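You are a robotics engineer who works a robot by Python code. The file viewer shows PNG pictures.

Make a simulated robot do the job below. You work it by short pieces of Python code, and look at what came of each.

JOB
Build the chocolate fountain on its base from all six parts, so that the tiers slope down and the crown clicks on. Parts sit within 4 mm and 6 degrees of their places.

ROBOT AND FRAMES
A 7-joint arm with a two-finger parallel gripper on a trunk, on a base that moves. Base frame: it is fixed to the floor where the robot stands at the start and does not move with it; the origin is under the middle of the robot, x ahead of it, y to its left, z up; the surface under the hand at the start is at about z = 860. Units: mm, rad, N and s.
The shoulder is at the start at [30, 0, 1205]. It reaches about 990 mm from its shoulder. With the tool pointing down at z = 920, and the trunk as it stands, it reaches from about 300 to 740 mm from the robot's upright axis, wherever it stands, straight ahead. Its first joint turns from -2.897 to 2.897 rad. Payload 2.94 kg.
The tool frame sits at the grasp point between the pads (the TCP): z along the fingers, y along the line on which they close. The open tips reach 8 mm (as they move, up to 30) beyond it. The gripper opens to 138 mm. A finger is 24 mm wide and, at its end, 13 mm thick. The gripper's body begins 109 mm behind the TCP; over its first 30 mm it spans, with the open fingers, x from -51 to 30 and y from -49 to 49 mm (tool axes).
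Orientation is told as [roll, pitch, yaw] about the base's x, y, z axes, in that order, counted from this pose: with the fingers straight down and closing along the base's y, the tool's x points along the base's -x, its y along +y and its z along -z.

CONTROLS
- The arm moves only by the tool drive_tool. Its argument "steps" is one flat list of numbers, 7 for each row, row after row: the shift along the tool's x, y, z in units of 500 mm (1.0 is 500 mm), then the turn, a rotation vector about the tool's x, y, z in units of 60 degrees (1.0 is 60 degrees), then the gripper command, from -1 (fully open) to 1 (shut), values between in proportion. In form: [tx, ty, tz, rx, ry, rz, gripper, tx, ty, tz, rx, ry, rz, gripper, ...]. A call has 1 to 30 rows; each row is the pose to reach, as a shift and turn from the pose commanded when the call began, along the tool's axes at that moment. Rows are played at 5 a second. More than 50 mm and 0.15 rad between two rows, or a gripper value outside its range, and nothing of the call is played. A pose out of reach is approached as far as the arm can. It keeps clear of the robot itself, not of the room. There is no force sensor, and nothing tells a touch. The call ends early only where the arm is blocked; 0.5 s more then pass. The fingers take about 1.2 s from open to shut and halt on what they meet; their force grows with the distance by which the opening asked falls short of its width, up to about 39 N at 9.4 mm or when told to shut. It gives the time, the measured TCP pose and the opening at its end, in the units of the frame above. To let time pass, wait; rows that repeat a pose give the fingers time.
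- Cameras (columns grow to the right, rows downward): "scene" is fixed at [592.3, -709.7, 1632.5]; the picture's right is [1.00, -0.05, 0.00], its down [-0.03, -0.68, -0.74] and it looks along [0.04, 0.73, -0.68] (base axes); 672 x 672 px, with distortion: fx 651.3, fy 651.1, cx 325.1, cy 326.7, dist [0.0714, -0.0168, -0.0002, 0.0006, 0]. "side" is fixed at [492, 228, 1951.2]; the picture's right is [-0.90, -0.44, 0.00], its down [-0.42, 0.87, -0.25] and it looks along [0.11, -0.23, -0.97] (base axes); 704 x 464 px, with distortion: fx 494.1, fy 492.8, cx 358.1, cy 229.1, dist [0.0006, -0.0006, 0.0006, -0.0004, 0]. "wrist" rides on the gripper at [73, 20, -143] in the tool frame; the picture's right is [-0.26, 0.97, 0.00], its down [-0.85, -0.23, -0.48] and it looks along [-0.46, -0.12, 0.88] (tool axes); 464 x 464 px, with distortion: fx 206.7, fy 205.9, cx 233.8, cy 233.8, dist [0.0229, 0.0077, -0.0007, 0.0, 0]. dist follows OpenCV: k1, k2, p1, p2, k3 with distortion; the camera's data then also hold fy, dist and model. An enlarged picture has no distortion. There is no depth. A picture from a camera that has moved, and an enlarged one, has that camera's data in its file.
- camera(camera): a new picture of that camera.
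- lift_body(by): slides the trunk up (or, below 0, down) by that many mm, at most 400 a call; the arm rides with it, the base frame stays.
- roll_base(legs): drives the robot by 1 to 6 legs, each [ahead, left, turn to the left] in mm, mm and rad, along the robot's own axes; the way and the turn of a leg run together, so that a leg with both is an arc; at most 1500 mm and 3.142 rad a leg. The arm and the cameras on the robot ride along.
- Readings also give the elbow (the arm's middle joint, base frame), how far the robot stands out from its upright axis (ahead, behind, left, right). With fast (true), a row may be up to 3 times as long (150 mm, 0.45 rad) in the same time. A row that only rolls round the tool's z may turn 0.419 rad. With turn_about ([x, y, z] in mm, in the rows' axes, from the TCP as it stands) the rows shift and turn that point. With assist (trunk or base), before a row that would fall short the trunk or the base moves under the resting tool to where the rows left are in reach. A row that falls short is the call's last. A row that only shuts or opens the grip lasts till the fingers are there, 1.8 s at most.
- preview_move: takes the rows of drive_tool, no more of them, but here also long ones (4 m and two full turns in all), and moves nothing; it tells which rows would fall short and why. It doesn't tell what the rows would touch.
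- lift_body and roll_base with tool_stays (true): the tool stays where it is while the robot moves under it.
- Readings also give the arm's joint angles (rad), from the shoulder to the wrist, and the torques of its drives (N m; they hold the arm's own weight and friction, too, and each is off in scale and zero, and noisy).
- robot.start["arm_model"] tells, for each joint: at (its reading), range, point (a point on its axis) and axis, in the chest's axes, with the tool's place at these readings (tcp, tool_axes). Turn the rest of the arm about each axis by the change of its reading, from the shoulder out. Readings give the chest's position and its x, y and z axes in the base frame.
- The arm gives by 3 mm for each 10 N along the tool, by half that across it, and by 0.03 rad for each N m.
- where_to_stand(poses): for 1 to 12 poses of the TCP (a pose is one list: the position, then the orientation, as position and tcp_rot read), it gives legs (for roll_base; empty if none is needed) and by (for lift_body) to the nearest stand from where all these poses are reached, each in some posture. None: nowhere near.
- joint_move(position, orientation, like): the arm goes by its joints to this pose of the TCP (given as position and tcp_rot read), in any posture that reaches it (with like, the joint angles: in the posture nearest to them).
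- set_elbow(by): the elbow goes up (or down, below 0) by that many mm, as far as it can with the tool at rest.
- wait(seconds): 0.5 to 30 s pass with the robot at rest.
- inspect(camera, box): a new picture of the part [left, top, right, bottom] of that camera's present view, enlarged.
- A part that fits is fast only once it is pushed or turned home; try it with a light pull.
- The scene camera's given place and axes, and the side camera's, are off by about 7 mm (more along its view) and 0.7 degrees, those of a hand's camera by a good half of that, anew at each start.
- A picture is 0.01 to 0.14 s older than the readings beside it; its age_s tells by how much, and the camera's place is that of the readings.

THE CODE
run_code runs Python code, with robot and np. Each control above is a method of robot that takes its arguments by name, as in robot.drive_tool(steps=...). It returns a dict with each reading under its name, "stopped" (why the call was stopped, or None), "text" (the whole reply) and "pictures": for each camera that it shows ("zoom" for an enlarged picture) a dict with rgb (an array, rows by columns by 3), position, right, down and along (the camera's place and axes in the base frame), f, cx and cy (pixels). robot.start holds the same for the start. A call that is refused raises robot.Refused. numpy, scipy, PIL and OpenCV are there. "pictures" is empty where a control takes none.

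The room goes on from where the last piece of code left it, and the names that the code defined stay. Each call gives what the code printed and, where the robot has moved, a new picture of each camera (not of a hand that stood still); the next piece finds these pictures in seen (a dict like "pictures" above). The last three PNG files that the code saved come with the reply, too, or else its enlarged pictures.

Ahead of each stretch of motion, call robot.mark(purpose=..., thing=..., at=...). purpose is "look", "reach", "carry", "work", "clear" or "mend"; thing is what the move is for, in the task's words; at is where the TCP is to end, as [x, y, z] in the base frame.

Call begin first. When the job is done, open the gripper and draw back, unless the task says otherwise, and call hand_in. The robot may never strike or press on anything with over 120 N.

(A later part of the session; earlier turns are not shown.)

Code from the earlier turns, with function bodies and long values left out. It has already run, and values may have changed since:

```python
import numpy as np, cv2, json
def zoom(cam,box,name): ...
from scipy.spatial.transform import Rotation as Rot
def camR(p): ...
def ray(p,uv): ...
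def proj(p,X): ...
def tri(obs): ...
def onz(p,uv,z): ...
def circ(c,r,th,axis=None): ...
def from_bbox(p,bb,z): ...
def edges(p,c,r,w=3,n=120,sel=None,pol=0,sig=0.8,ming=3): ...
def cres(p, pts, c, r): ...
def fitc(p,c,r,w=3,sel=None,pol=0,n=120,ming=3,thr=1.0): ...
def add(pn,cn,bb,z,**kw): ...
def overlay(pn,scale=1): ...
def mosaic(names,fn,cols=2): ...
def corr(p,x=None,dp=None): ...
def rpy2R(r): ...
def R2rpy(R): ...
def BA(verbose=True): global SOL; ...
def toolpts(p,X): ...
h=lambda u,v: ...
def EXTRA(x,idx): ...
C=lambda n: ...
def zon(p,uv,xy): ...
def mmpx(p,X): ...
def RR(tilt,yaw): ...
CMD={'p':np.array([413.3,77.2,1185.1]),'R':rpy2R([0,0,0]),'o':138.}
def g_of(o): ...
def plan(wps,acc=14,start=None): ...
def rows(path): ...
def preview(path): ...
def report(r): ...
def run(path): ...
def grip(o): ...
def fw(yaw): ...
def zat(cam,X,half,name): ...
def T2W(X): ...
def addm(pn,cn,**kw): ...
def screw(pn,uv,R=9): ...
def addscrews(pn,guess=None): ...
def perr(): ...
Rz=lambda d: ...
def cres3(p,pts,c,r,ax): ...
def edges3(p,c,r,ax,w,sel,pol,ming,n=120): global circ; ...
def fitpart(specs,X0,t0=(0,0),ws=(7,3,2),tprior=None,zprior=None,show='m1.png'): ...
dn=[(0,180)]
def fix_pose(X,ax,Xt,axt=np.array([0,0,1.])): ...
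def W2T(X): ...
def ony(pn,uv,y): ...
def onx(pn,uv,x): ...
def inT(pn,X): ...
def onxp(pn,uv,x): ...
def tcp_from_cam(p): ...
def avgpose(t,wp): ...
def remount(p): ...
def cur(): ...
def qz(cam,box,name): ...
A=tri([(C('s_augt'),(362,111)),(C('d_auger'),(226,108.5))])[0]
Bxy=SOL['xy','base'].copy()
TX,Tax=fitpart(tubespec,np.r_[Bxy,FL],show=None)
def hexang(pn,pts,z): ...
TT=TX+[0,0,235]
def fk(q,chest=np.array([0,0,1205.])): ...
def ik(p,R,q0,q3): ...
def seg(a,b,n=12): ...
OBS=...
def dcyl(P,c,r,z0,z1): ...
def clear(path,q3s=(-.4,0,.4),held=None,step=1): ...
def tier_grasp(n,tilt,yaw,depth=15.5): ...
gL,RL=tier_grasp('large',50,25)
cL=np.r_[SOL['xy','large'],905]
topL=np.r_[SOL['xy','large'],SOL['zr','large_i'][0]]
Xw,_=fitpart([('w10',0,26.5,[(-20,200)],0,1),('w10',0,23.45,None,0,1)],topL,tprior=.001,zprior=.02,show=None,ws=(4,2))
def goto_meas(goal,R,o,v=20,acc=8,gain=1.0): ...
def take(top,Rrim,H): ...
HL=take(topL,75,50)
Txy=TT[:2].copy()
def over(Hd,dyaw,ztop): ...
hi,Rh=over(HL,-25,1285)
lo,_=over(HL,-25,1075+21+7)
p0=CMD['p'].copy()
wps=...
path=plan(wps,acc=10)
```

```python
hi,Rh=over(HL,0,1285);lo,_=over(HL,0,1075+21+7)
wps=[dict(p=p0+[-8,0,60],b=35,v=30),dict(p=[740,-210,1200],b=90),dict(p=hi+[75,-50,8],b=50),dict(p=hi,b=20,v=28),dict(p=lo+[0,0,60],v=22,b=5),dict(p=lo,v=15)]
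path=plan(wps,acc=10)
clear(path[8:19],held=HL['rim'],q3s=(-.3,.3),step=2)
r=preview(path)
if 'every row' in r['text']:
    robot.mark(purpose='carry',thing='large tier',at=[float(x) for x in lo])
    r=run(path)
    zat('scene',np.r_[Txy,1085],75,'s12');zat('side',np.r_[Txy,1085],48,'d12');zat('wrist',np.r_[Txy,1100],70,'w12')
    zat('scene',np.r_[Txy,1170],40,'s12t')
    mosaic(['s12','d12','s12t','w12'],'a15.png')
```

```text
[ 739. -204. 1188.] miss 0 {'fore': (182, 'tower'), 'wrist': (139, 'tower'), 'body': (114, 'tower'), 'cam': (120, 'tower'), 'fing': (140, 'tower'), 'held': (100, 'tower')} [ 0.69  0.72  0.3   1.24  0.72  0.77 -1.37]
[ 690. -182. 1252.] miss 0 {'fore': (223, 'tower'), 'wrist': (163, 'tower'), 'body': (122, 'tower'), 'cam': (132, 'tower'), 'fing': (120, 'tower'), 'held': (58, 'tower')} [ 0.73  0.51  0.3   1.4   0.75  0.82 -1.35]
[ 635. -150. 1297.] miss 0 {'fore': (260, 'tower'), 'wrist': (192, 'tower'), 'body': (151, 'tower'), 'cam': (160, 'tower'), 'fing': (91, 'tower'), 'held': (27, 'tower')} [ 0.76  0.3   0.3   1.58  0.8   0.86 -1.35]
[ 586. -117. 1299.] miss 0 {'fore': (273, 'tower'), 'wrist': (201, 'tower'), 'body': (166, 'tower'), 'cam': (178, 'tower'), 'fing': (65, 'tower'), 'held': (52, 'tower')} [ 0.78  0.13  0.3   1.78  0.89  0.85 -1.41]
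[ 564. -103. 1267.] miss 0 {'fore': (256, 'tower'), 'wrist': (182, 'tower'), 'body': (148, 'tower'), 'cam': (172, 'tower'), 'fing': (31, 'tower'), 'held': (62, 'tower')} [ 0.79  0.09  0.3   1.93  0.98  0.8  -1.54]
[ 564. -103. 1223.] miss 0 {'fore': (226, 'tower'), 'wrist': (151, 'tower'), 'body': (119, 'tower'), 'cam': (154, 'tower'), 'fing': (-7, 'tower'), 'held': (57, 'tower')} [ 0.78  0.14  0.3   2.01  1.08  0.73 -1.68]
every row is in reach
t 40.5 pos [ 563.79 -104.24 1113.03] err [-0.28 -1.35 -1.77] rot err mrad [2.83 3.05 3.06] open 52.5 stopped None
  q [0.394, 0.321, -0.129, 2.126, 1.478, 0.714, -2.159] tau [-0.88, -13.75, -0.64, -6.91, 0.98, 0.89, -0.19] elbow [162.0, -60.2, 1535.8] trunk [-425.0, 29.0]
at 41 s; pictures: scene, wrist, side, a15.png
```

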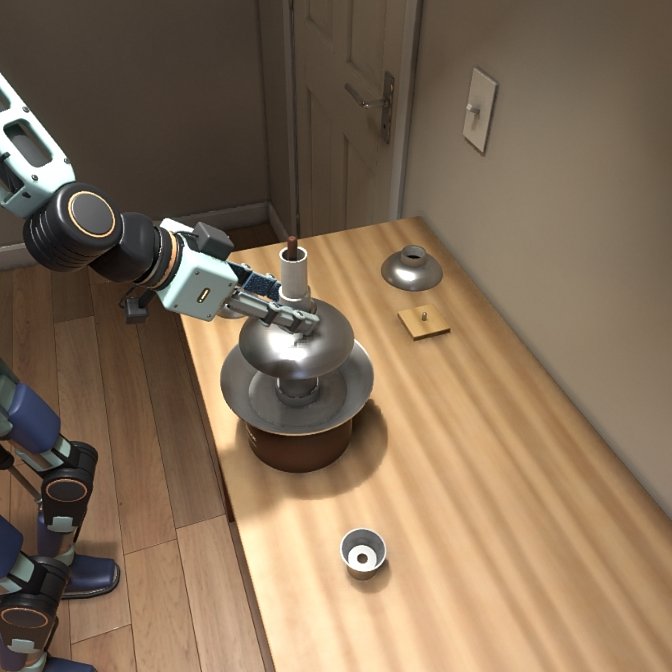

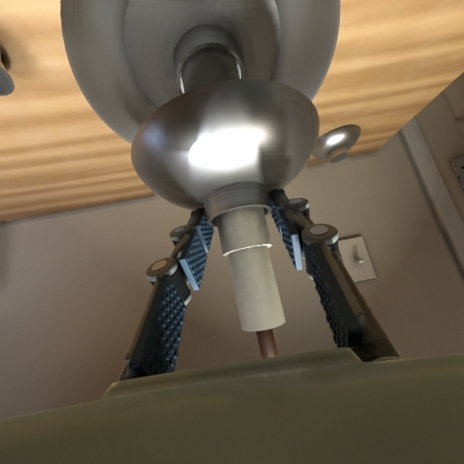

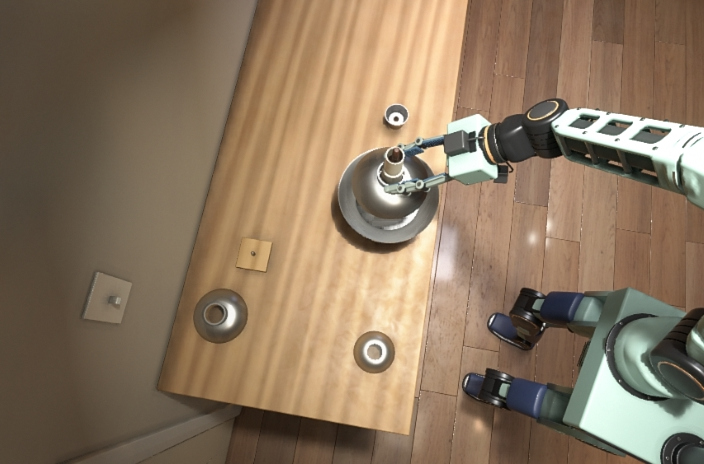

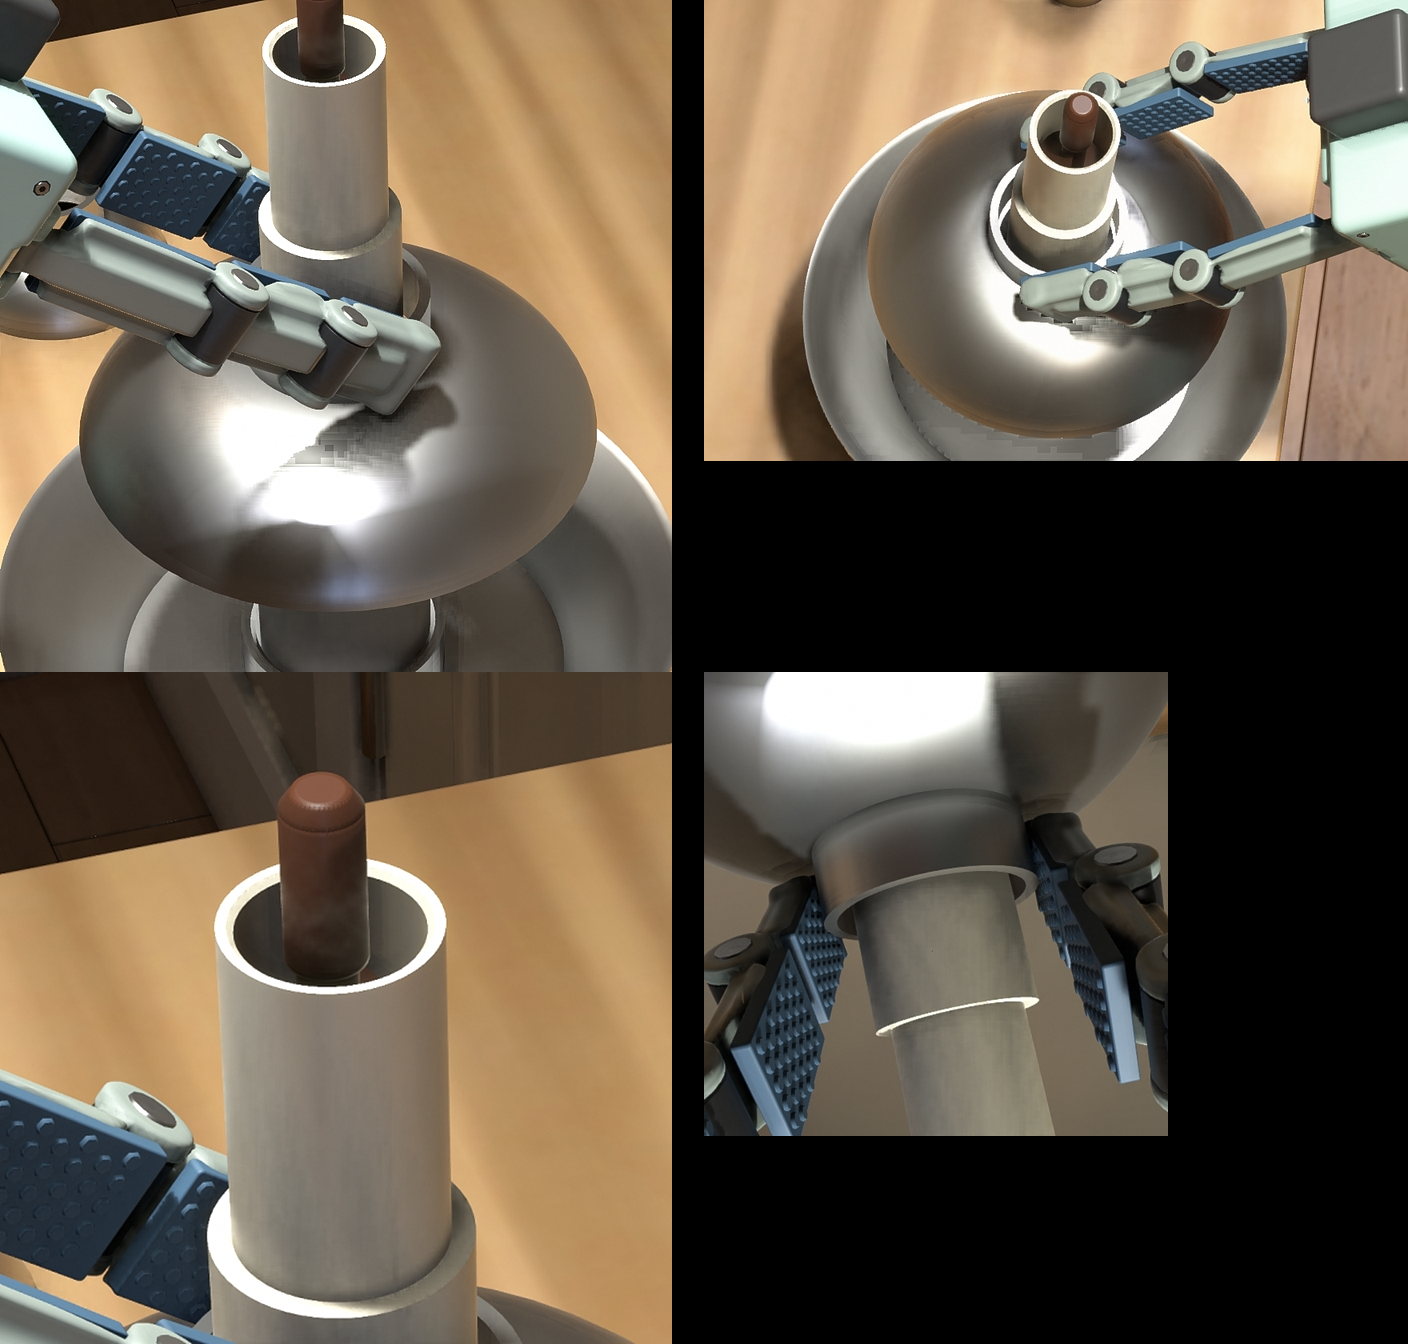

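```python
def predict(Hd):
    p,a=cur();R=rpy2R(a);return p+R@Hd['top'],R@Hd['ax']
Xp,axp=predict(HL);print('pred',Xp,axp[:2]*1e3)
zat('side',np.r_[Txy,1105],25,'d12z')
TT2,_=fitpart([('s12t',0,16,[(-60,240)],-1),('d12z',0,16,[(-30,200)],0)],TT,tprior=.001,zprior=.01,show=None,ws=(3,2))
X,ax=fitpart([('s12',-49.7,75,[(-5,185)],0),('d12',-49.7,75,[(20,235)],0),('d12z',0,23.45,[(110,215),(-40,20)],1),('d12z',0,26.45,[(110,215),(-40,20)],-1),('s12',0,23.45,[(-40,10)],0),('s12',0,26.45,[(-50,10)],0)],Xp,axp[:2]*1e3,ws=(6,3,2),show='a16.png')
Xc,_=fitpart([('w12',0,26.45,[(150,380)],-1),('w12',0,23.45,[(150,380)],1)],X,ax[:2]*1e3,tprior=.001,show=None,ws=(5,2))
Xt,_=fitpart([('w12',0,19.5,[(160,370)],-1)],np.r_[Txy,1129.8],tprior=.001,show=None,ws=(5,2))
print('fixed: collar - tube',X-TT2,'wrist',Xc-Xt)
```

```text
pred [ 576.5   -97.82 1101.18] [ 4.44 -0.21]
   ('s12t', 0, 16) n 105 105 mean -0.07 sd 0.16
   ('d12z', 0, 16) n 78 78 mean -0.17 sd 0.28
origin [ 576.85  -96.63 1184.79] lean mrad [-0. -0.]
   ('s12', -49.7, 75) n 64 64 mean 0.13 sd 0.31
   ('d12', -49.7, 75) n 66 72 mean 0.16 sd 0.33
   ('d12z', 0, 23.45) n 46 51 mean 0.11 sd 0.31
   ('d12z', 0, 26.45) n 43 48 mean -0.55 sd 0.26
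   ('s12', 0, 23.45) n 16 18 mean -0.04 sd 0.21
   ('s12', 0, 26.45) n 20 21 mean -0.23 sd 0.27
origin [ 577.48  -96.93 1101.86] lean mrad [ 6.46 -0.09]
   ('w12', 0, 26.45) n 65 67 mean -0.17 sd 0.28
   ('w12', 0, 23.45) n 78 79 mean 0.15 sd 0.13
origin [ 577.36  -97.8  1100.76] lean mrad [ 6.46 -0.09]
   ('w12', 0, 19.5) n 80 81 mean -0.04 sd 0.12
origin [ 576.3   -97.69 1128.77] lean mrad [-0. -0.]
fixed: collar - tube [  0.63  -0.29 -82.92] wrist [  1.05  -0.1  -28.01]
at 41 s; pictures: a16.png
```

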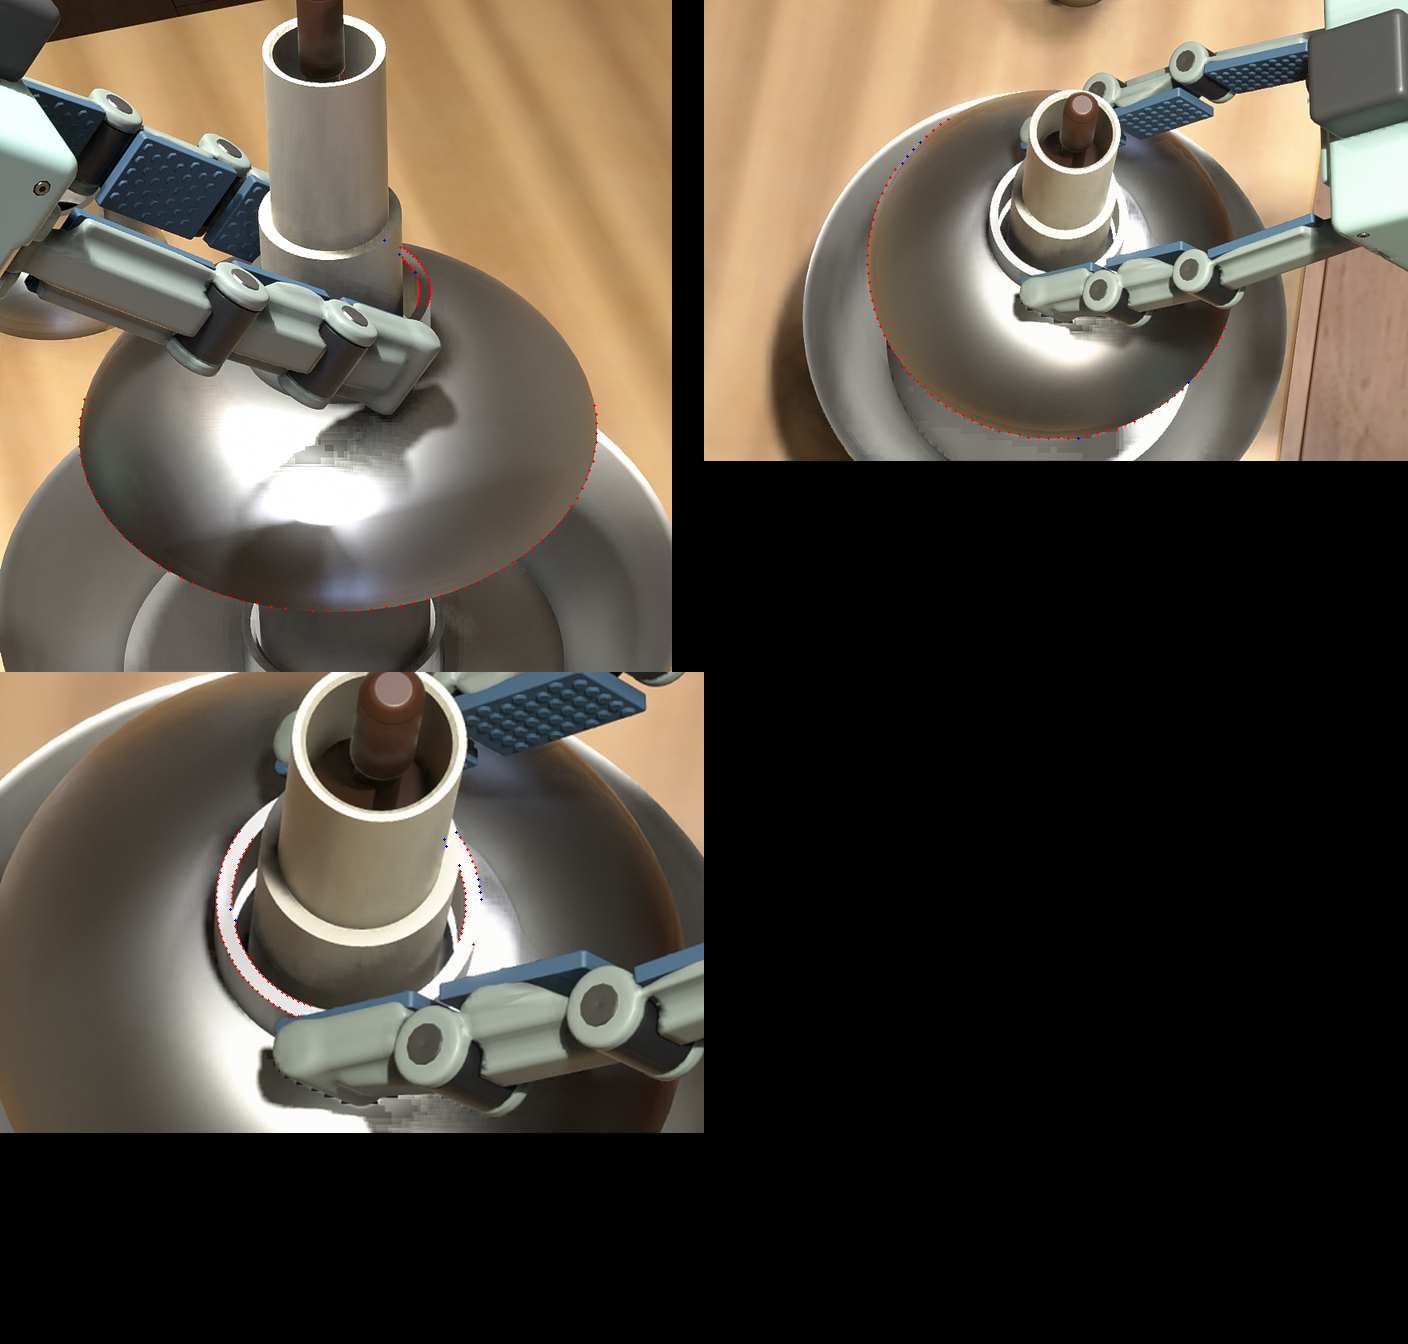

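```python
def seat_tier(name,Hd,X,ax,z_step,z_seat,enter=3.5):
    ep0,_=perr()
    p1,R1=fix_pose(X,ax,np.r_[Txy,z_step+21+2]);p2=p1+[0,0,-2-enter];p3=p1.copy();p3[2]+=z_seat-z_step-2
    robot.mark(purpose='carry',thing=name,at=[float(x) for x in p3])
    r=run(plan([dict(p=p1,R=R1,v=4,b=1),dict(p=p2,v=4)],acc=4))
    ep,_=perr();print('lag',ep-ep0)
    return p3,ep[2]-ep0[2]
Xc=X+[.12,0.05,0]
p3,lag=seat_tier('large tier',HL,Xc,ax,1074.8,1019.8)
zat('scene',np.r_[Txy,1075],75,'s12');zat('side',np.r_[Txy,1075],48,'d12');zat('side',np.r_[Txy,1095],25,'d12z')
Lspec=[('s12',-49.7,75,[(-5,185)],0),('d12',-49.7,75,[(20,235)],0),('d12z',0,23.45,[(110,215),(-40,20)],1),('s12',0,23.45,[(-40,10)],0),('s12',0,26.45,[(-50,10)],0)]
X,ax=fitpart(Lspec,np.r_[Txy,1092.3],(0,0),ws=(8,3,2),show='a17.png')
if X[2]<1093.6:
    r=run(plan([dict(p=p3,v=14)],acc=6))
    zat('scene',np.r_[Txy,1025],75,'s12');zat('side',np.r_[Txy,1025],48,'d12');zat('side',np.r_[Txy,1045],25,'d12z')
    X,ax=fitpart(Lspec,np.r_[Txy,1041],(0,0),ws=(8,3,2),show='a17.png')
```

```text
t 41.6 pos [ 563.67 -104.3  1104.97] err [ 0.42 -1.75 -0.17] rot err mrad [1.32 1.91 1.55] open 52.5 stopped None
  q [0.401, 0.339, -0.124, 2.14, 1.525, 0.716, -2.218] tau [-0.47, -14.44, -0.49, -6.62, 0.82, 0.93, -0.14] elbow [166.1, -61.6, 1532.4] trunk [-425.0, 29.0]
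lag [ 0.7 -0.4  1.6]
   ('s12', -49.7, 75) n 63 64 mean 0.14 sd 0.32
   ('d12', -49.7, 75) n 69 72 mean 0.20 sd 0.26
   ('d12z', 0, 23.45) n 51 52 mean 0.07 sd 0.33
   ('s12', 0, 23.45) n 14 15 mean -0.25 sd 0.31
   ('s12', 0, 26.45) n 18 19 mean -0.38 sd 0.20
origin [ 576.82  -97.16 1093.09] lean mrad [-2.66  1.44]
t 43.1 pos [ 562.93 -103.69 1053.55] err [-0.32 -1.15 -0.1 ] rot err mrad [0.38 1.34 1.93] open 52.5 stopped None
  q [0.417, 0.454, -0.108, 2.162, 1.693, 0.723, -2.431] tau [-0.81, -14.21, -0.4, -5.64, 0.51, 1.07, -0.13] elbow [200.4, -81.5, 1514.7] trunk [-425.0, 29.0]
   ('s12', -49.7, 75) n 61 61 mean 0.09 sd 0.26
   ('d12', -49.7, 75) n 53 72 mean 0.06 sd 0.40
   ('d12z', 0, 23.45) n 25 35 mean -0.12 sd 0.26
   ('s12', 0, 23.45) n 8 12 mean -0.13 sd 0.29
   ('s12', 0, 26.45) n 13 17 mean -0.03 sd 0.12
origin [ 575.54  -96.94 1041.97] lean mrad [-1.69  0.96]
at 43 s; pictures: scene, wrist, side, a17.png
```

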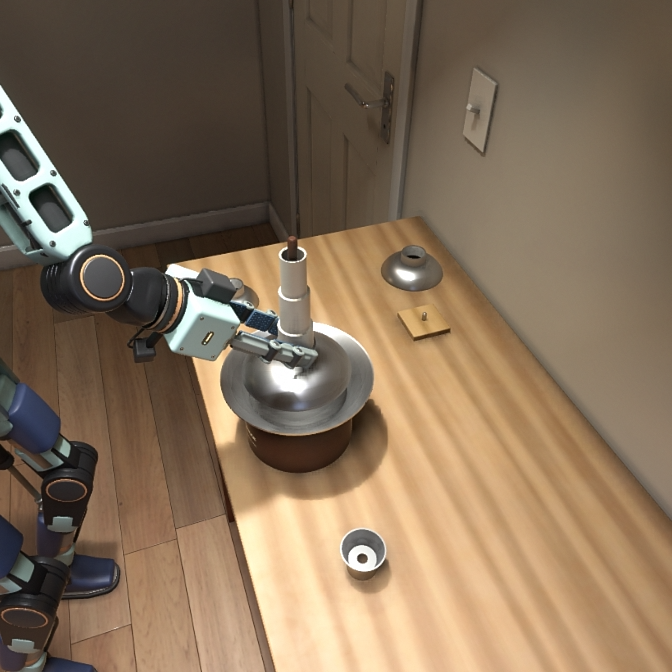

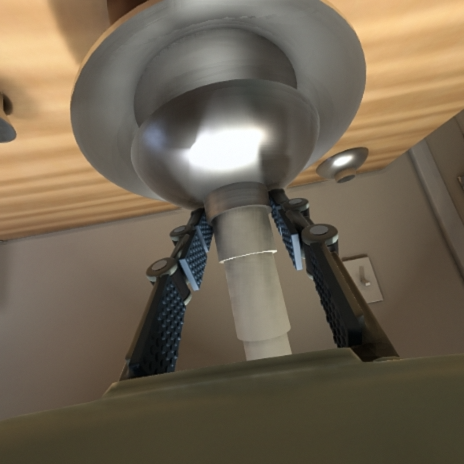

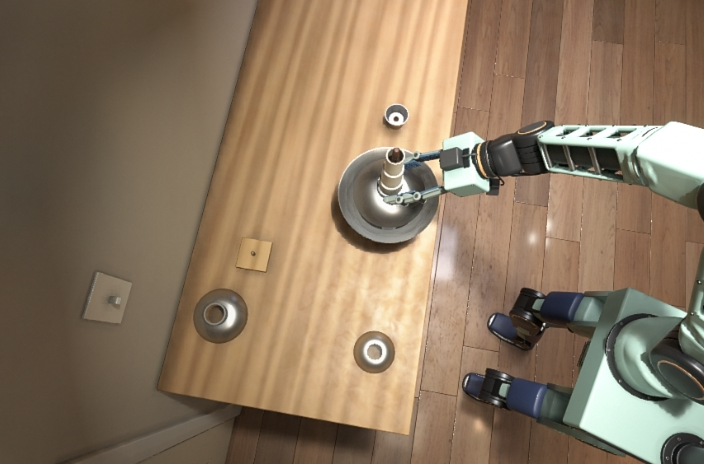

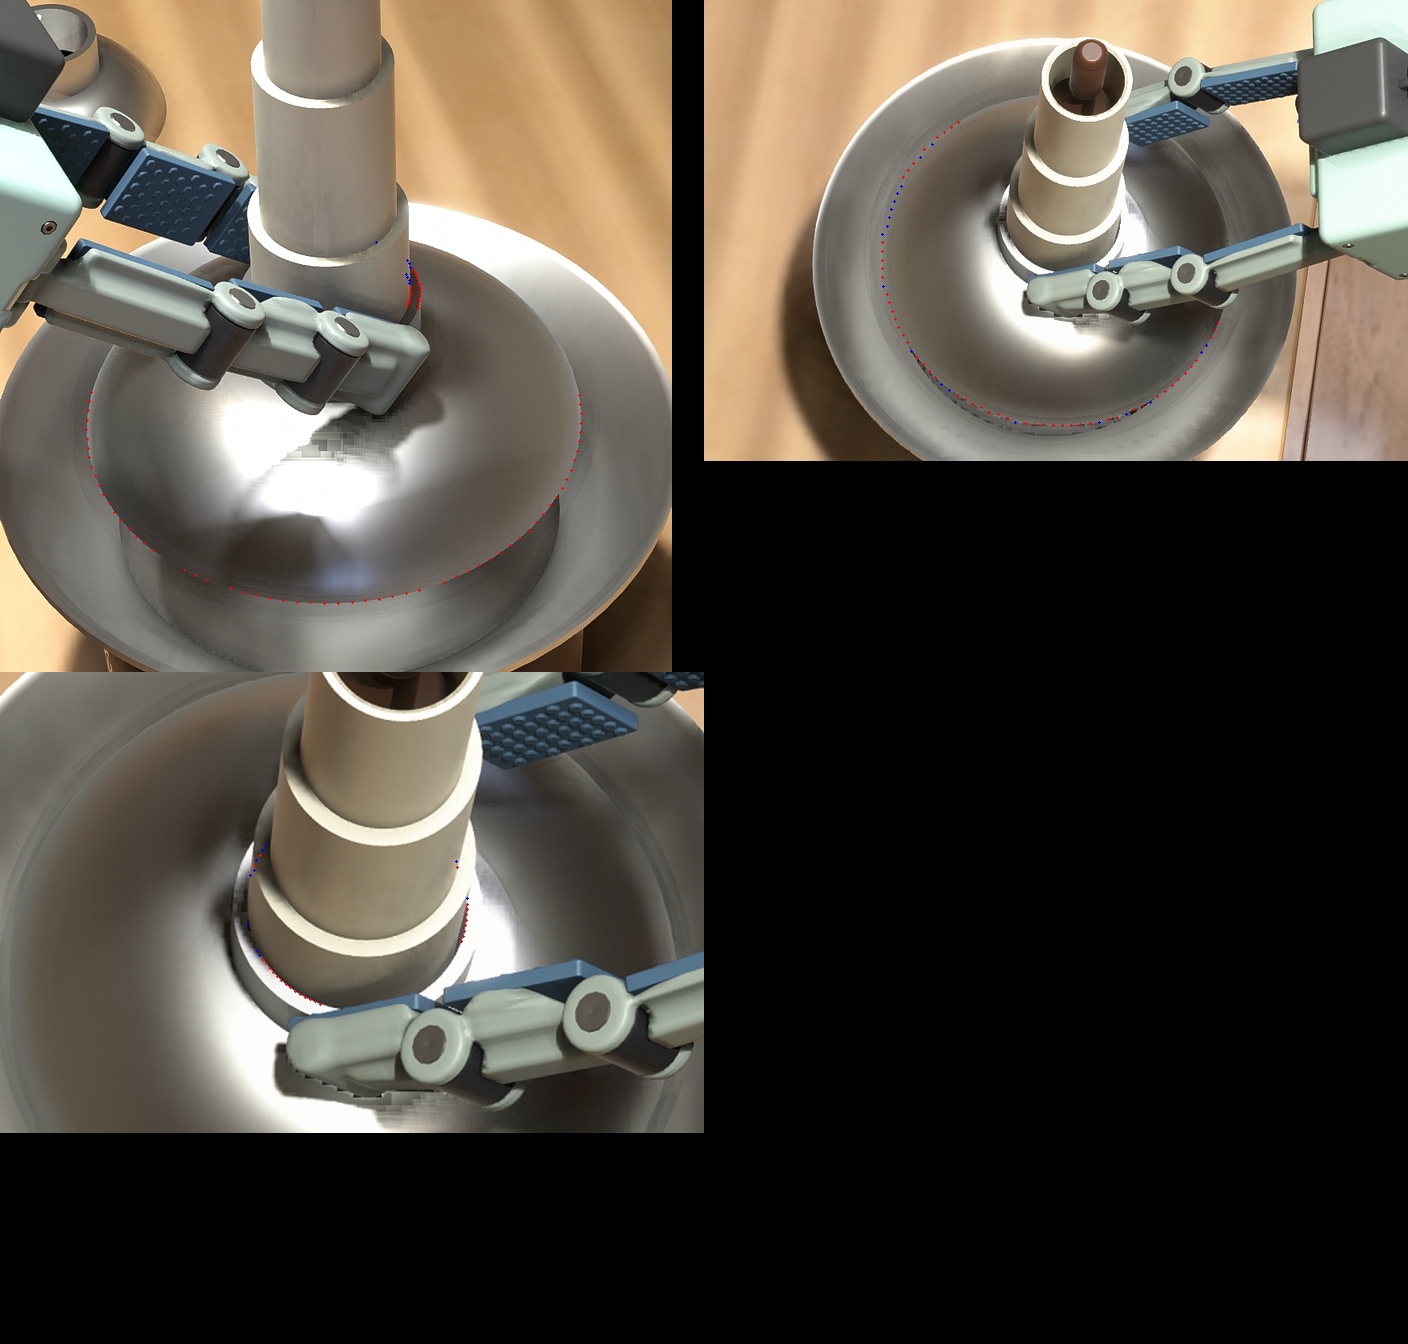

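```python
OBS['tower']=[(Bxy,16,950,1185),(Bxy,6,1185,1208),(Bxy,19.5,950,1130),(Bxy,23,950,1075),(Bxy,27,950,1042),(Bxy,50,992,1016),(Bxy,75,992,1004)]
OBS['stand']=[(A[:2],50,860,890)];OBS['small']=[(SOL['xy','small'],45,860,902)]
gM,RM=tier_grasp('mid',32,15,depth=15)
gM=gM-fw(15)*4   # collar's axis a little ahead of the pad's lowest corner
preM=gM-RM[:,2]*45
p0=CMD['p'].copy();z0=CMD['R'][:,2].copy()
st=dict(p=p0,R=CMD['R'],o=72)
back=p0-z0*95
wpsM=[dict(p=back,b=30,v=30),dict(p=[480,30,1130],R=RR(42,20),b=70),dict(p=preM-RM[:,2]*60,R=RM,o=70,b=45),dict(p=preM,v=22)]
path=plan(wpsM,acc=12,start=st)
clear(path,q3s=(-.3,0,.3));print(len(path));r=preview(path+[(gM,RM,70)])
```

```text
[ 559. -104. 1057.] miss 0 {'fore': (155, 'tower'), 'wrist': (94, 'tower'), 'body': (53, 'tower'), 'cam': (108, 'bowl'), 'fing': (8, 'tower')} [ 0.52  0.44  0.    2.17  1.67  0.68 -2.44]
[ 547. -110. 1069.] miss 0 {'fore': (171, 'tower'), 'wrist': (108, 'tower'), 'body': (67, 'tower'), 'cam': (125, 'bowl'), 'fing': (13, 'tower')} [ 0.55  0.4   0.    2.2   1.63  0.7  -2.41]
[ 527. -119. 1087.] miss 0 {'fore': (197, 'tower'), 'wrist': (131, 'tower'), 'body': (89, 'tower'), 'cam': (152, 'bowl'), 'fing': (23, 'tower')} [ 0.59  0.33 -0.    2.23  1.54  0.72 -2.35]
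[ 505. -125. 1107.] miss 0 {'fore': (224, 'tower'), 'wrist': (156, 'tower'), 'body': (114, 'tower'), 'cam': (183, 'bowl'), 'fing': (40, 'tower')} [ 0.64  0.25  0.    2.26  1.46  0.75 -2.29]
[ 493.  -93. 1118.] miss 0 {'fore': (226, 'tower'), 'wrist': (157, 'tower'), 'body': (112, 'tower'), 'cam': (197, 'bowl'), 'fing': (26, 'tower')} [ 0.56  0.15  0.    2.34  1.45  0.67 -2.2 ]
[ 488.  -52. 1122.] miss 0 {'fore': (222, 'tower'), 'wrist': (155, 'tower'), 'body': (105, 'tower'), 'cam': (203, 'tower'), 'fing': (25, 'tower')} [ 0.43  0.07  0.    2.4   1.47  0.56 -2.1 ]
[ 487.  -10. 1125.] miss 0 {'fore': (222, 'tower'), 'wrist': (159, 'tower'), 'body': (110, 'tower'), 'cam': (208, 'tower'), 'fing': (48, 'tower')} [ 0.28  0.01 -0.    2.42  1.47  0.44 -1.96]
[ 496.   30. 1122.] miss 0 {'fore': (216, 'tower'), 'wrist': (159, 'tower'), 'body': (115, 'tower'), 'cam': (210, 'tower'), 'fing': (75, 'tower')} [ 0.11  0.02  0.    2.4   1.45  0.31 -1.8 ]
[ 518.   64. 1112.] miss 0 {'fore': (203, 'tower'), 'wrist': (153, 'tower'), 'body': (118, 'tower'), 'cam': (205, 'tower'), 'fing': (93, 'tower')} [-0.02  0.09  0.    2.34  1.41  0.21 -1.66]
[ 547.   91. 1099.] miss 0 {'fore': (187, 'tower'), 'wrist': (145, 'tower'), 'body': (123, 'tower'), 'cam': (198, 'tower'), 'fing': (93, 'bowl')} [-0.1   0.19  0.    2.24  1.33  0.15 -1.51]
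[ 576.  117. 1085.] miss 0 {'fore': (177, 'tower'), 'wrist': (145, 'tower'), 'body': (138, 'tower'), 'cam': (190, 'bowl'), 'fing': (97, 'bowl')} [-0.16  0.29 -0.    2.13  1.05  0.11 -1.16]
[ 606.  144. 1071.] miss 0 {'fore': (175, 'tower'), 'wrist': (153, 'tower'), 'body': (152, 'tower'), 'cam': (186, 'bowl'), 'fing': (112, 'bowl')} [-0.22  0.39  0.    2.01  0.54  0.11 -0.6 ]
[ 635.  170. 1058.] miss 0 {'fore': (180, 'tower'), 'wrist': (170, 'tower'), 'body': (171, 'bowl'), 'cam': (187, 'bowl'), 'fing': (136, 'bowl')} [-0.27  0.49 -0.    1.88  0.14  0.14 -0.16]
[ 664.  196. 1044.] miss 0 {'fore': (192, 'tower'), 'wrist': (192, 'tower'), 'body': (179, 'bowl'), 'cam': (194, 'bowl'), 'fing': (140, 'stand')} [-0.3   0.6   0.    1.73 -0.04  0.2   0.06]
[ 693.  223. 1031.] miss 0 {'fore': (209, 'tower'), 'wrist': (216, 'tower'), 'body': (194, 'bowl'), 'cam': (187, 'small'), 'fing': (121, 'stand')} [-0.34  0.71  0.    1.57 -0.12  0.28  0.16]
[ 721.  248. 1016.] miss 0 {'fore': (220, 'tower'), 'wrist': (233, 'bowl'), 'body': (212, 'bowl'), 'cam': (184, 'small'), 'fing': (106, 'stand')} [-0.36  0.82  0.    1.39 -0.14  0.37  0.21]
[743. 263. 998.] miss 0 {'fore': (220, 'tower'), 'wrist': (237, 'bowl'), 'body': (204, 'stand'), 'cam': (178, 'small'), 'fing': (92, 'stand')} [-0.37  0.92  0.    1.25 -0.14  0.42  0.23]
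[756. 268. 979.] miss 0 {'fore': (214, 'tower'), 'wrist': (227, 'stand'), 'body': (183, 'stand'), 'cam': (169, 'small'), 'fing': (77, 'stand')} [-0.37  0.99  0.    1.17 -0.14  0.43  0.22]
[765. 270. 964.] miss 0 {'fore': (208, 'tower'), 'wrist': (211, 'stand'), 'body': (168, 'stand'), 'cam': (163, 'small'), 'fing': (66, 'stand')} [-0.37  1.04 -0.    1.11 -0.14  0.44  0.22]
[768. 271. 959.] miss 0 {'fore': (206, 'tower'), 'wrist': (206, 'stand'), 'body': (162, 'stand'), 'cam': (161, 'small'), 'fing': (63, 'stand')} [-0.37  1.06  0.    1.09 -0.14  0.44  0.22]
20
every row is in reach
at 43 s; pictures: scene, wrist, side
```

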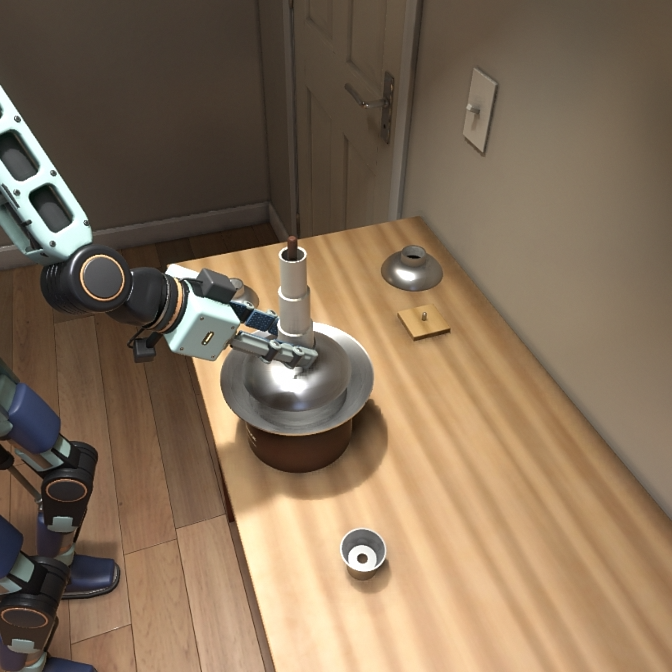

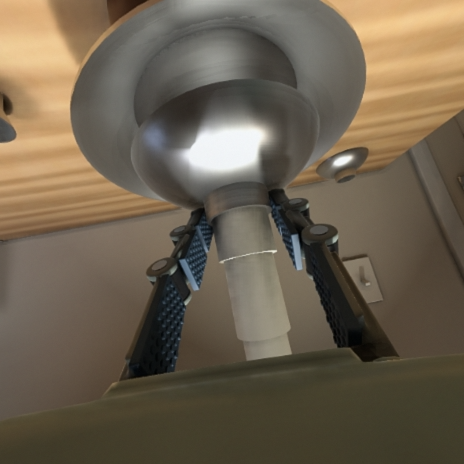

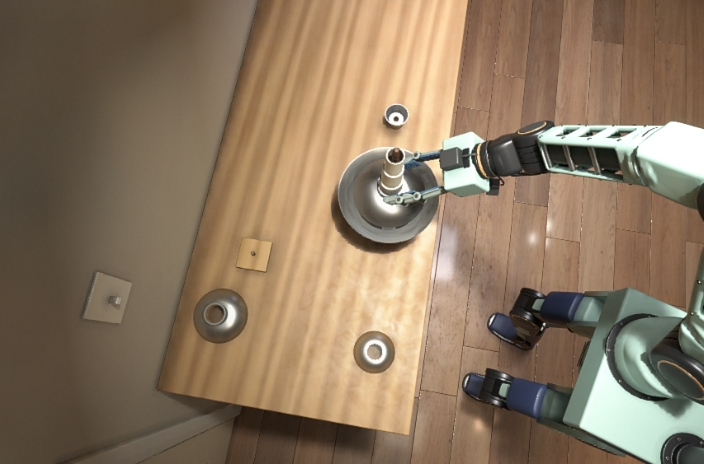

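```python
wpsM=[dict(p=back,b=28,v=30),dict(p=[480,30,1140],R=RR(29,18),b=70),dict(p=preM-RM[:,2]*60,R=RM,o=70,b=45),dict(p=preM,v=22)]
path=plan(wpsM,acc=12,start=st)
clear(path[3:13],q3s=(0,))
robot.mark(purpose='clear',thing='large tier',at=[float(x) for x in back])
r=run(grip(72))
robot.mark(purpose='reach',thing='middle tier',at=[float(x) for x in preM])
r=run(plan(wpsM,acc=12))
topM=np.r_[SOL['xy','mid'],SOL['zr','mid_i'][0]]
zat('wrist',topM,50,'w13')
zat('scene',np.r_[Txy,1025],75,'s12');zat('side',np.r_[Txy,1025],48,'d12');zat('scene',np.r_[Txy,1150],55,'s13t');zat('side',np.r_[Txy,1130],28,'d13t')
Xw,_=fitpart([('w13',0,19.95,None,0,1)],topM,tprior=.001,zprior=.02,show='a18.png',ws=(5,2));print('wrist-fixed',Xw-topM)
def tower(s='s13t',d='d13t',show=None):
    global TX,Tax,Txy,TT
    TX,Tax=fitpart([(s,235,16,[(-60,240)],-1),(d,235,16,[(-30,200)],0),(s,180,19.5,dn,-1),(d,180,19.5,[(30,170)],0),(d,125,23,[(30,170)],0)],TX,(0,0),ws=(6,3,2),tprior=1,show=show)
    TT=TX+Tax*235;Txy=TT[:2].copy();print('tube top',TT)
tower()
X,ax=fitpart([('s12',-49.7,75,[(-5,185)],0),('d12',-49.7,75,[(20,235)],0),('s12',0,26.45,[(0,180)],0)],np.r_[Txy,1041],(0,0),ws=(8,3,2),show='a19.png')
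```

```text
[ 505. -126. 1107.] miss 0 {'fore': (224, 'tower'), 'wrist': (156, 'tower'), 'body': (114, 'tower'), 'cam': (184, 'bowl'), 'fing': (41, 'tower')} [ 0.64  0.25  0.    2.26  1.45  0.74 -2.28]
[ 493.  -94. 1120.] miss 0 {'fore': (222, 'tower'), 'wrist': (154, 'tower'), 'body': (109, 'tower'), 'cam': (201, 'tower'), 'fing': (27, 'tower')} [ 0.54  0.13 -0.    2.31  1.34  0.63 -2.05]
[ 489.  -53. 1127.] miss 0 {'fore': (214, 'tower'), 'wrist': (149, 'tower'), 'body': (100, 'tower'), 'cam': (198, 'tower'), 'fing': (27, 'tower')} [ 0.38  0.05 -0.    2.32  1.14  0.51 -1.71]
[ 487.  -11. 1132.] miss 0 {'fore': (212, 'tower'), 'wrist': (152, 'tower'), 'body': (103, 'tower'), 'cam': (202, 'tower'), 'fing': (49, 'tower')} [ 0.2   0.   -0.    2.3   0.81  0.43 -1.22]
[ 496.   30. 1130.] miss 0 {'fore': (209, 'tower'), 'wrist': (154, 'tower'), 'body': (111, 'tower'), 'cam': (204, 'tower'), 'fing': (75, 'tower')} [ 0.05  0.03 -0.    2.24  0.5   0.4  -0.78]
[ 518.   64. 1121.] miss 0 {'fore': (200, 'tower'), 'wrist': (152, 'tower'), 'body': (119, 'tower'), 'cam': (201, 'tower'), 'fing': (97, 'tower')} [-0.06  0.11 -0.    2.17  0.33  0.38 -0.52]
[ 547.   91. 1106.] miss 0 {'fore': (188, 'tower'), 'wrist': (148, 'tower'), 'body': (127, 'tower'), 'cam': (195, 'tower'), 'fing': (98, 'bowl')} [-0.13  0.21 -0.    2.09  0.26  0.34 -0.39]
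[ 576.  117. 1091.] miss 0 {'fore': (181, 'tower'), 'wrist': (149, 'tower'), 'body': (138, 'tower'), 'cam': (196, 'tower'), 'fing': (100, 'bowl')} [-0.18  0.31 -0.    2.    0.18  0.31 -0.27]
[ 605.  143. 1077.] miss 0 {'fore': (181, 'tower'), 'wrist': (159, 'tower'), 'body': (156, 'tower'), 'cam': (204, 'bowl'), 'fing': (113, 'bowl')} [-0.23  0.41  0.    1.9   0.1   0.3  -0.14]
[ 635.  170. 1062.] miss 0 {'fore': (188, 'tower'), 'wrist': (175, 'tower'), 'body': (175, 'tower'), 'cam': (201, 'bowl'), 'fing': (136, 'bowl')} [-0.27  0.51  0.    1.79  0.02  0.3  -0.03]
t 43.9 pos [ 562.92 -103.67 1053.54] err [-0.33 -1.13 -0.11] rot err mrad [1.08 1.76 2.78] open 71.8 stopped None
  q [0.417, 0.454, -0.108, 2.162, 1.691, 0.723, -2.429] tau [-0.58, -14.55, -0.61, -5.4, 0.68, 1.05, -0.17] elbow [200.4, -81.5, 1514.7] trunk [-425.0, 29.0]
t 48.3 pos [768.96 270.94 960.01] err [0.99 0.06 0.75] rot err mrad [-1.68  3.02  0.5 ] open 70.1 stopped None
  q [-0.443, 1.063, -0.14, 1.08, 0.101, 0.45, 0.07] tau [-0.48, -24.76, -2.02, -8.1, 0.07, -0.98, -0.12] elbow [328.9, 135.4, 1350.2] trunk [-425.0, 29.0]
   ('w13', 0, 19.95) n 115 119 mean 0.09 sd 0.15
origin [800.11 279.34 905.99] lean mrad [0. 0.]
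wrist-fixed [ 0.74  0.04 -0.  ]
   ('s13t', 235, 16) n 105 105 mean -0.14 sd 0.19
   ('d13t', 235, 16) n 78 78 mean -0.08 sd 0.22
   ('s13t', 180, 19.5) n 40 40 mean 0.05 sd 0.16
   ('d13t', 180, 19.5) n 46 46 mean -0.01 sd 0.11
   ('d13t', 125, 23) n 46 46 mean 0.05 sd 0.10
origin [576.08 -96.92 949.78] lean mrad [-0.    0.36]
tube top [ 576.08  -96.84 1184.78]
   ('s12', -49.7, 75) n 61 63 mean 0.13 sd 0.23
   ('d12', -49.7, 75) n 46 72 mean 0.18 sd 0.40
   ('s12', 0, 26.45) n 53 58 mean -0.10 sd 0.19
origin [ 575.51  -96.95 1041.81] lean mrad [-0.23  0.24]
at 48 s; pictures: scene, wrist, side, a18.png, a19.png
```

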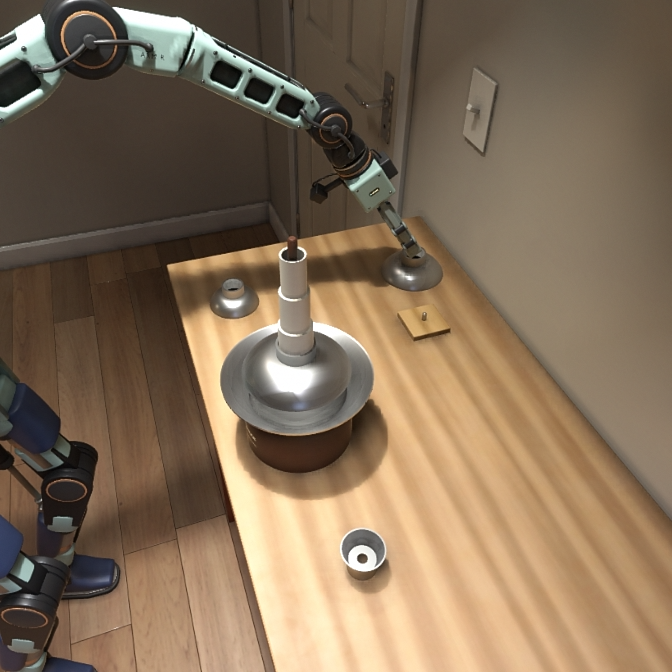

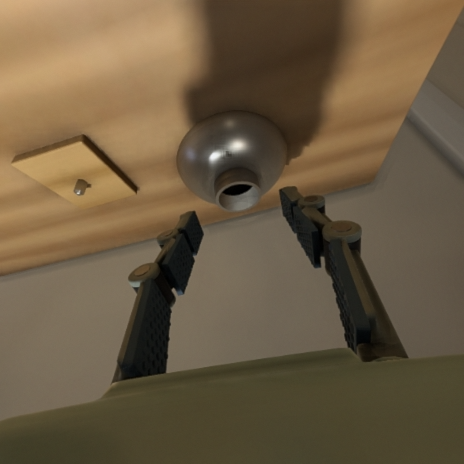

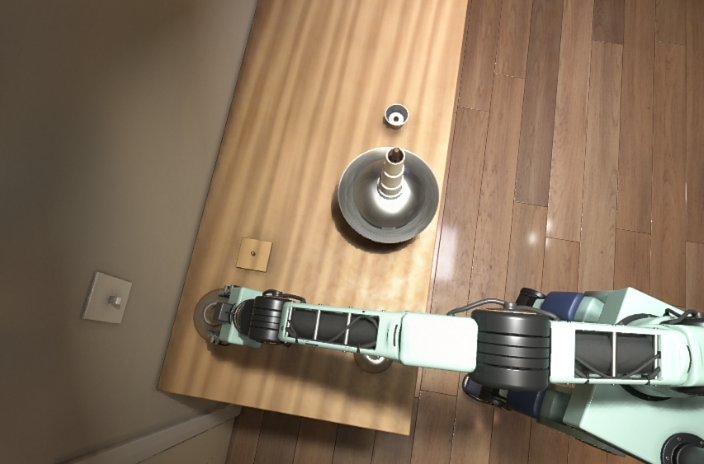

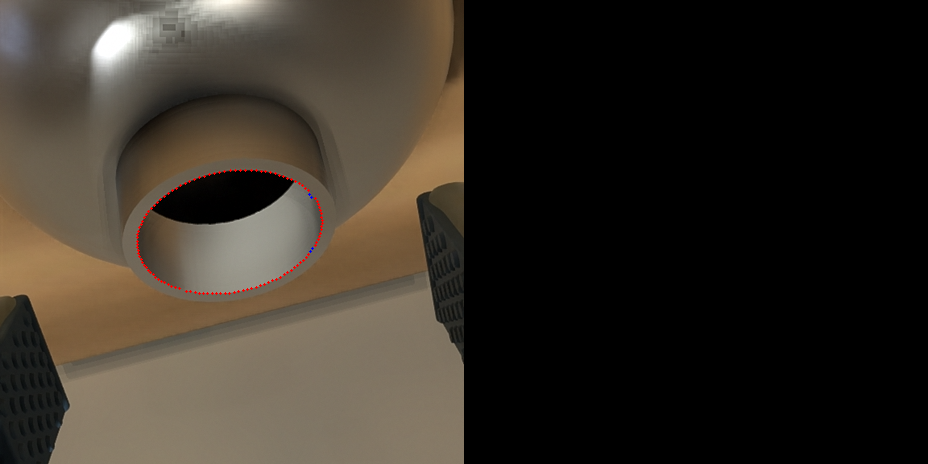

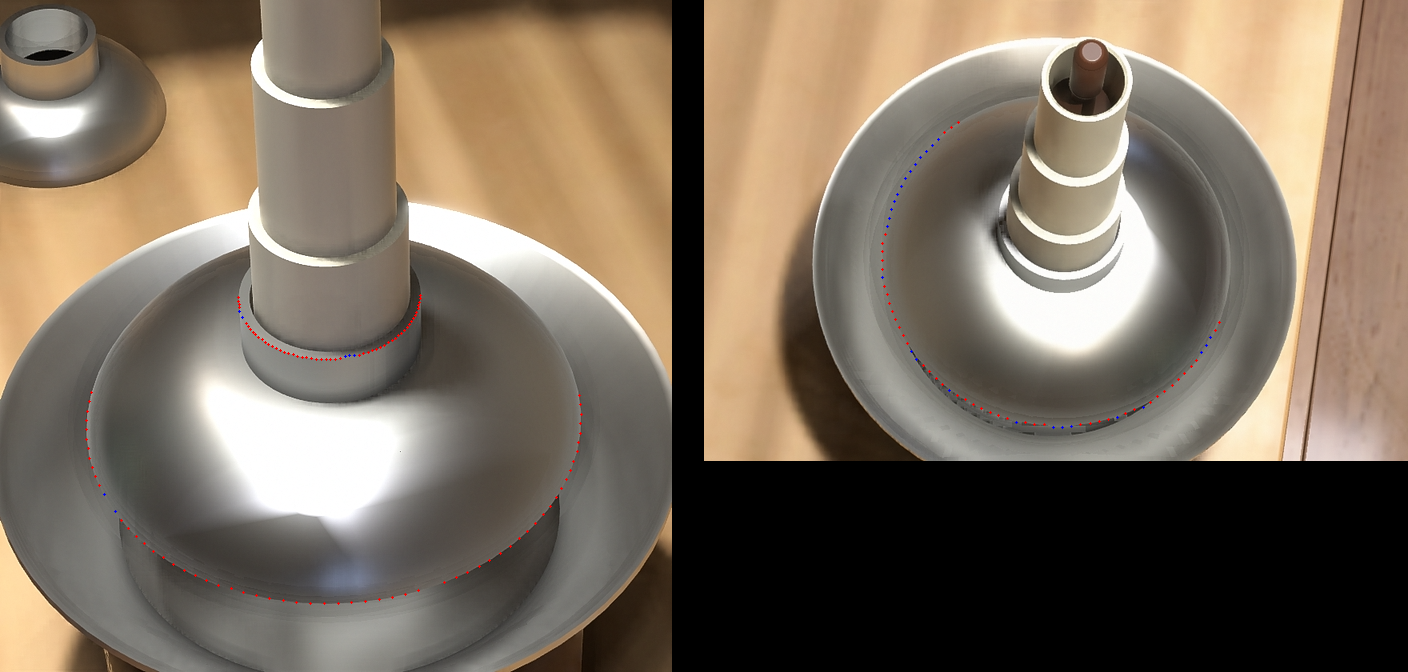

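```python
robot.mark(purpose='reach',thing='middle tier',at=[float(x) for x in gM])
r=goto_meas(gM,RM,60,gain=.5)
print('miss',cur()[0]-gM)
if np.linalg.norm(cur()[0]-gM)<2.2: r=run(grip(0))
zat('wrist',topM,60,'w14');zat('scene',topM,50,'s14')
X,ax=fitpart([('w14',0,19.95,None,0,1),('s14',-45.9,60,[(-5,185)],0)],topM,tprior=.3,ws=(5,2),show='a20.png')
HM=take(topM,60,46)
hi,Rh=over(HM,0,1281);lo,_=over(HM,0,1129.8+22+6)
p0=CMD['p'].copy()
wps=[dict(p=p0+[-6,-3,60],b=35,v=30),dict(p=[700,160,1170],b=90),dict(p=hi+[35,75,6],b=50),dict(p=hi,b=20,v=28),dict(p=lo+[0,0,50],v=22,b=5),dict(p=lo,v=15)]
path=plan(wps,acc=10)
clear([(a,b,46) for a,b,c in path],held=HM['rim'],q3s=(-.3,0,.3),step=2);r=preview(path)
```

```text
t 49.7 pos [790.21 277.09 920.57] err [-0.3   0.07 -0.15] rot err mrad [-4.08 -3.45 -0.78] open 60.0 stopped None
  q [-0.431, 1.204, -0.141, 0.913, 0.099, 0.471, 0.08] tau [-0.51, -25.01, -1.92, -7.69, -0.03, -1.03, -0.13] elbow [346.3, 140.0, 1304.0] trunk [-425.0, 29.0]
miss [-0.79  0.04 -0.53]
t 50.8 pos [789.93 276.38 921.38] err [-0.58 -0.65  0.66] rot err mrad [-2.38 -0.54 -0.59] open 46.2 stopped None
  q [-0.431, 1.204, -0.141, 0.913, 0.099, 0.476, 0.08] tau [-0.67, -22.88, -1.8, -7.64, 0.03, -0.38, -0.04] elbow [349.0, 140.5, 1303.7] trunk [-425.0, 29.0]
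   ('w14', 0, 19.95) n 117 119 mean -0.01 sd 0.22
   ('s14', -45.9, 60) n 34 65 mean 0.05 sd 0.56
origin [799.47 278.81 906.3 ] lean mrad [ 0.02 -2.84]
[790. 277. 926.] miss 0 {'fore': (195, 'tower'), 'wrist': (171, 'stand'), 'body': (128, 'stand'), 'cam': (154, 'small'), 'fing': (63, 'stand'), 'held': (42, 'stand')} [-0.37  1.19  0.    0.92 -0.12  0.48  0.2 ]
[785. 274. 965.] miss 0 {'fore': (204, 'tower'), 'wrist': (206, 'stand'), 'body': (163, 'stand'), 'cam': (176, 'small'), 'fing': (77, 'stand'), 'held': (41, 'stand')} [-0.37  1.11  0.    0.97 -0.11  0.51  0.19]
[ 762.  244. 1031.] miss 0 {'fore': (213, 'tower'), 'wrist': (246, 'tower'), 'body': (225, 'stand'), 'cam': (214, 'small'), 'fing': (117, 'stand'), 'held': (80, 'stand')} [-0.34  0.91 -0.    1.17 -0.08  0.51  0.13]
[ 732.  204. 1098.] miss 0 {'fore': (217, 'tower'), 'wrist': (220, 'tower'), 'body': (220, 'tower'), 'cam': (239, 'tower'), 'fing': (178, 'stand'), 'held': (146, 'stand')} [-0.29  0.71  0.    1.34 -0.03  0.54  0.04]
[ 701.  157. 1160.] miss 0 {'fore': (218, 'tower'), 'wrist': (196, 'tower'), 'body': (187, 'tower'), 'cam': (203, 'tower'), 'fing': (201, 'tower'), 'held': (169, 'bowl')} [-0.22  0.53 -0.    1.45  0.04  0.6  -0.06]
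[ 668.  101. 1212.] miss 0 {'fore': (223, 'tower'), 'wrist': (179, 'tower'), 'body': (152, 'tower'), 'cam': (176, 'tower'), 'fing': (160, 'tower'), 'held': (147, 'tower')} [-0.13  0.37  0.    1.54  0.12  0.68 -0.2 ]
[ 635.   38. 1257.] miss 0 {'fore': (243, 'tower'), 'wrist': (182, 'tower'), 'body': (142, 'tower'), 'cam': (168, 'tower'), 'fing': (114, 'tower'), 'held': (79, 'tower')} [-0.    0.24  0.    1.6   0.2   0.77 -0.36]
[ 603.  -24. 1295.] miss 0 {'fore': (274, 'tower'), 'wrist': (205, 'tower'), 'body': (165, 'tower'), 'cam': (187, 'tower'), 'fing': (76, 'tower'), 'held': (31, 'tower')} [ 0.14  0.15 -0.    1.61  0.27  0.88 -0.52]
[ 577.  -78. 1298.] miss 0 {'fore': (286, 'tower'), 'wrist': (212, 'tower'), 'body': (178, 'tower'), 'cam': (198, 'tower'), 'fing': (60, 'tower'), 'held': (41, 'tower')} [ 0.28  0.11  0.    1.65  0.35  0.92 -0.68]
[ 567. -100. 1265.] miss 0 {'fore': (261, 'tower'), 'wrist': (187, 'tower'), 'body': (153, 'tower'), 'cam': (182, 'tower'), 'fing': (34, 'tower'), 'held': (47, 'tower')} [ 0.33  0.11  0.    1.74  0.4   0.86 -0.79]
[ 567. -100. 1222.] miss 0 {'fore': (224, 'tower'), 'wrist': (149, 'tower'), 'body': (118, 'tower'), 'cam': (155, 'tower'), 'fing': (12, 'tower'), 'held': (44, 'tower')} [ 0.33  0.14  0.    1.83  0.45  0.75 -0.86]
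[ 567. -100. 1192.] miss 0 {'fore': (199, 'tower'), 'wrist': (124, 'tower'), 'body': (95, 'tower'), 'cam': (140, 'tower'), 'fing': (6, 'tower'), 'held': (40, 'tower')} [ 0.33  0.17 -0.    1.88  0.5   0.67 -0.92]
[ 567. -100. 1173.] miss 0 {'fore': (184, 'tower'), 'wrist': (109, 'tower'), 'body': (78, 'tower'), 'cam': (133, 'tower'), 'fing': (6, 'tower'), 'held': (40, 'tower')} [ 0.33  0.19  0.    1.91  0.53  0.63 -0.96]
every row is in reach
at 51 s; pictures: scene, wrist, side, a20.png
```

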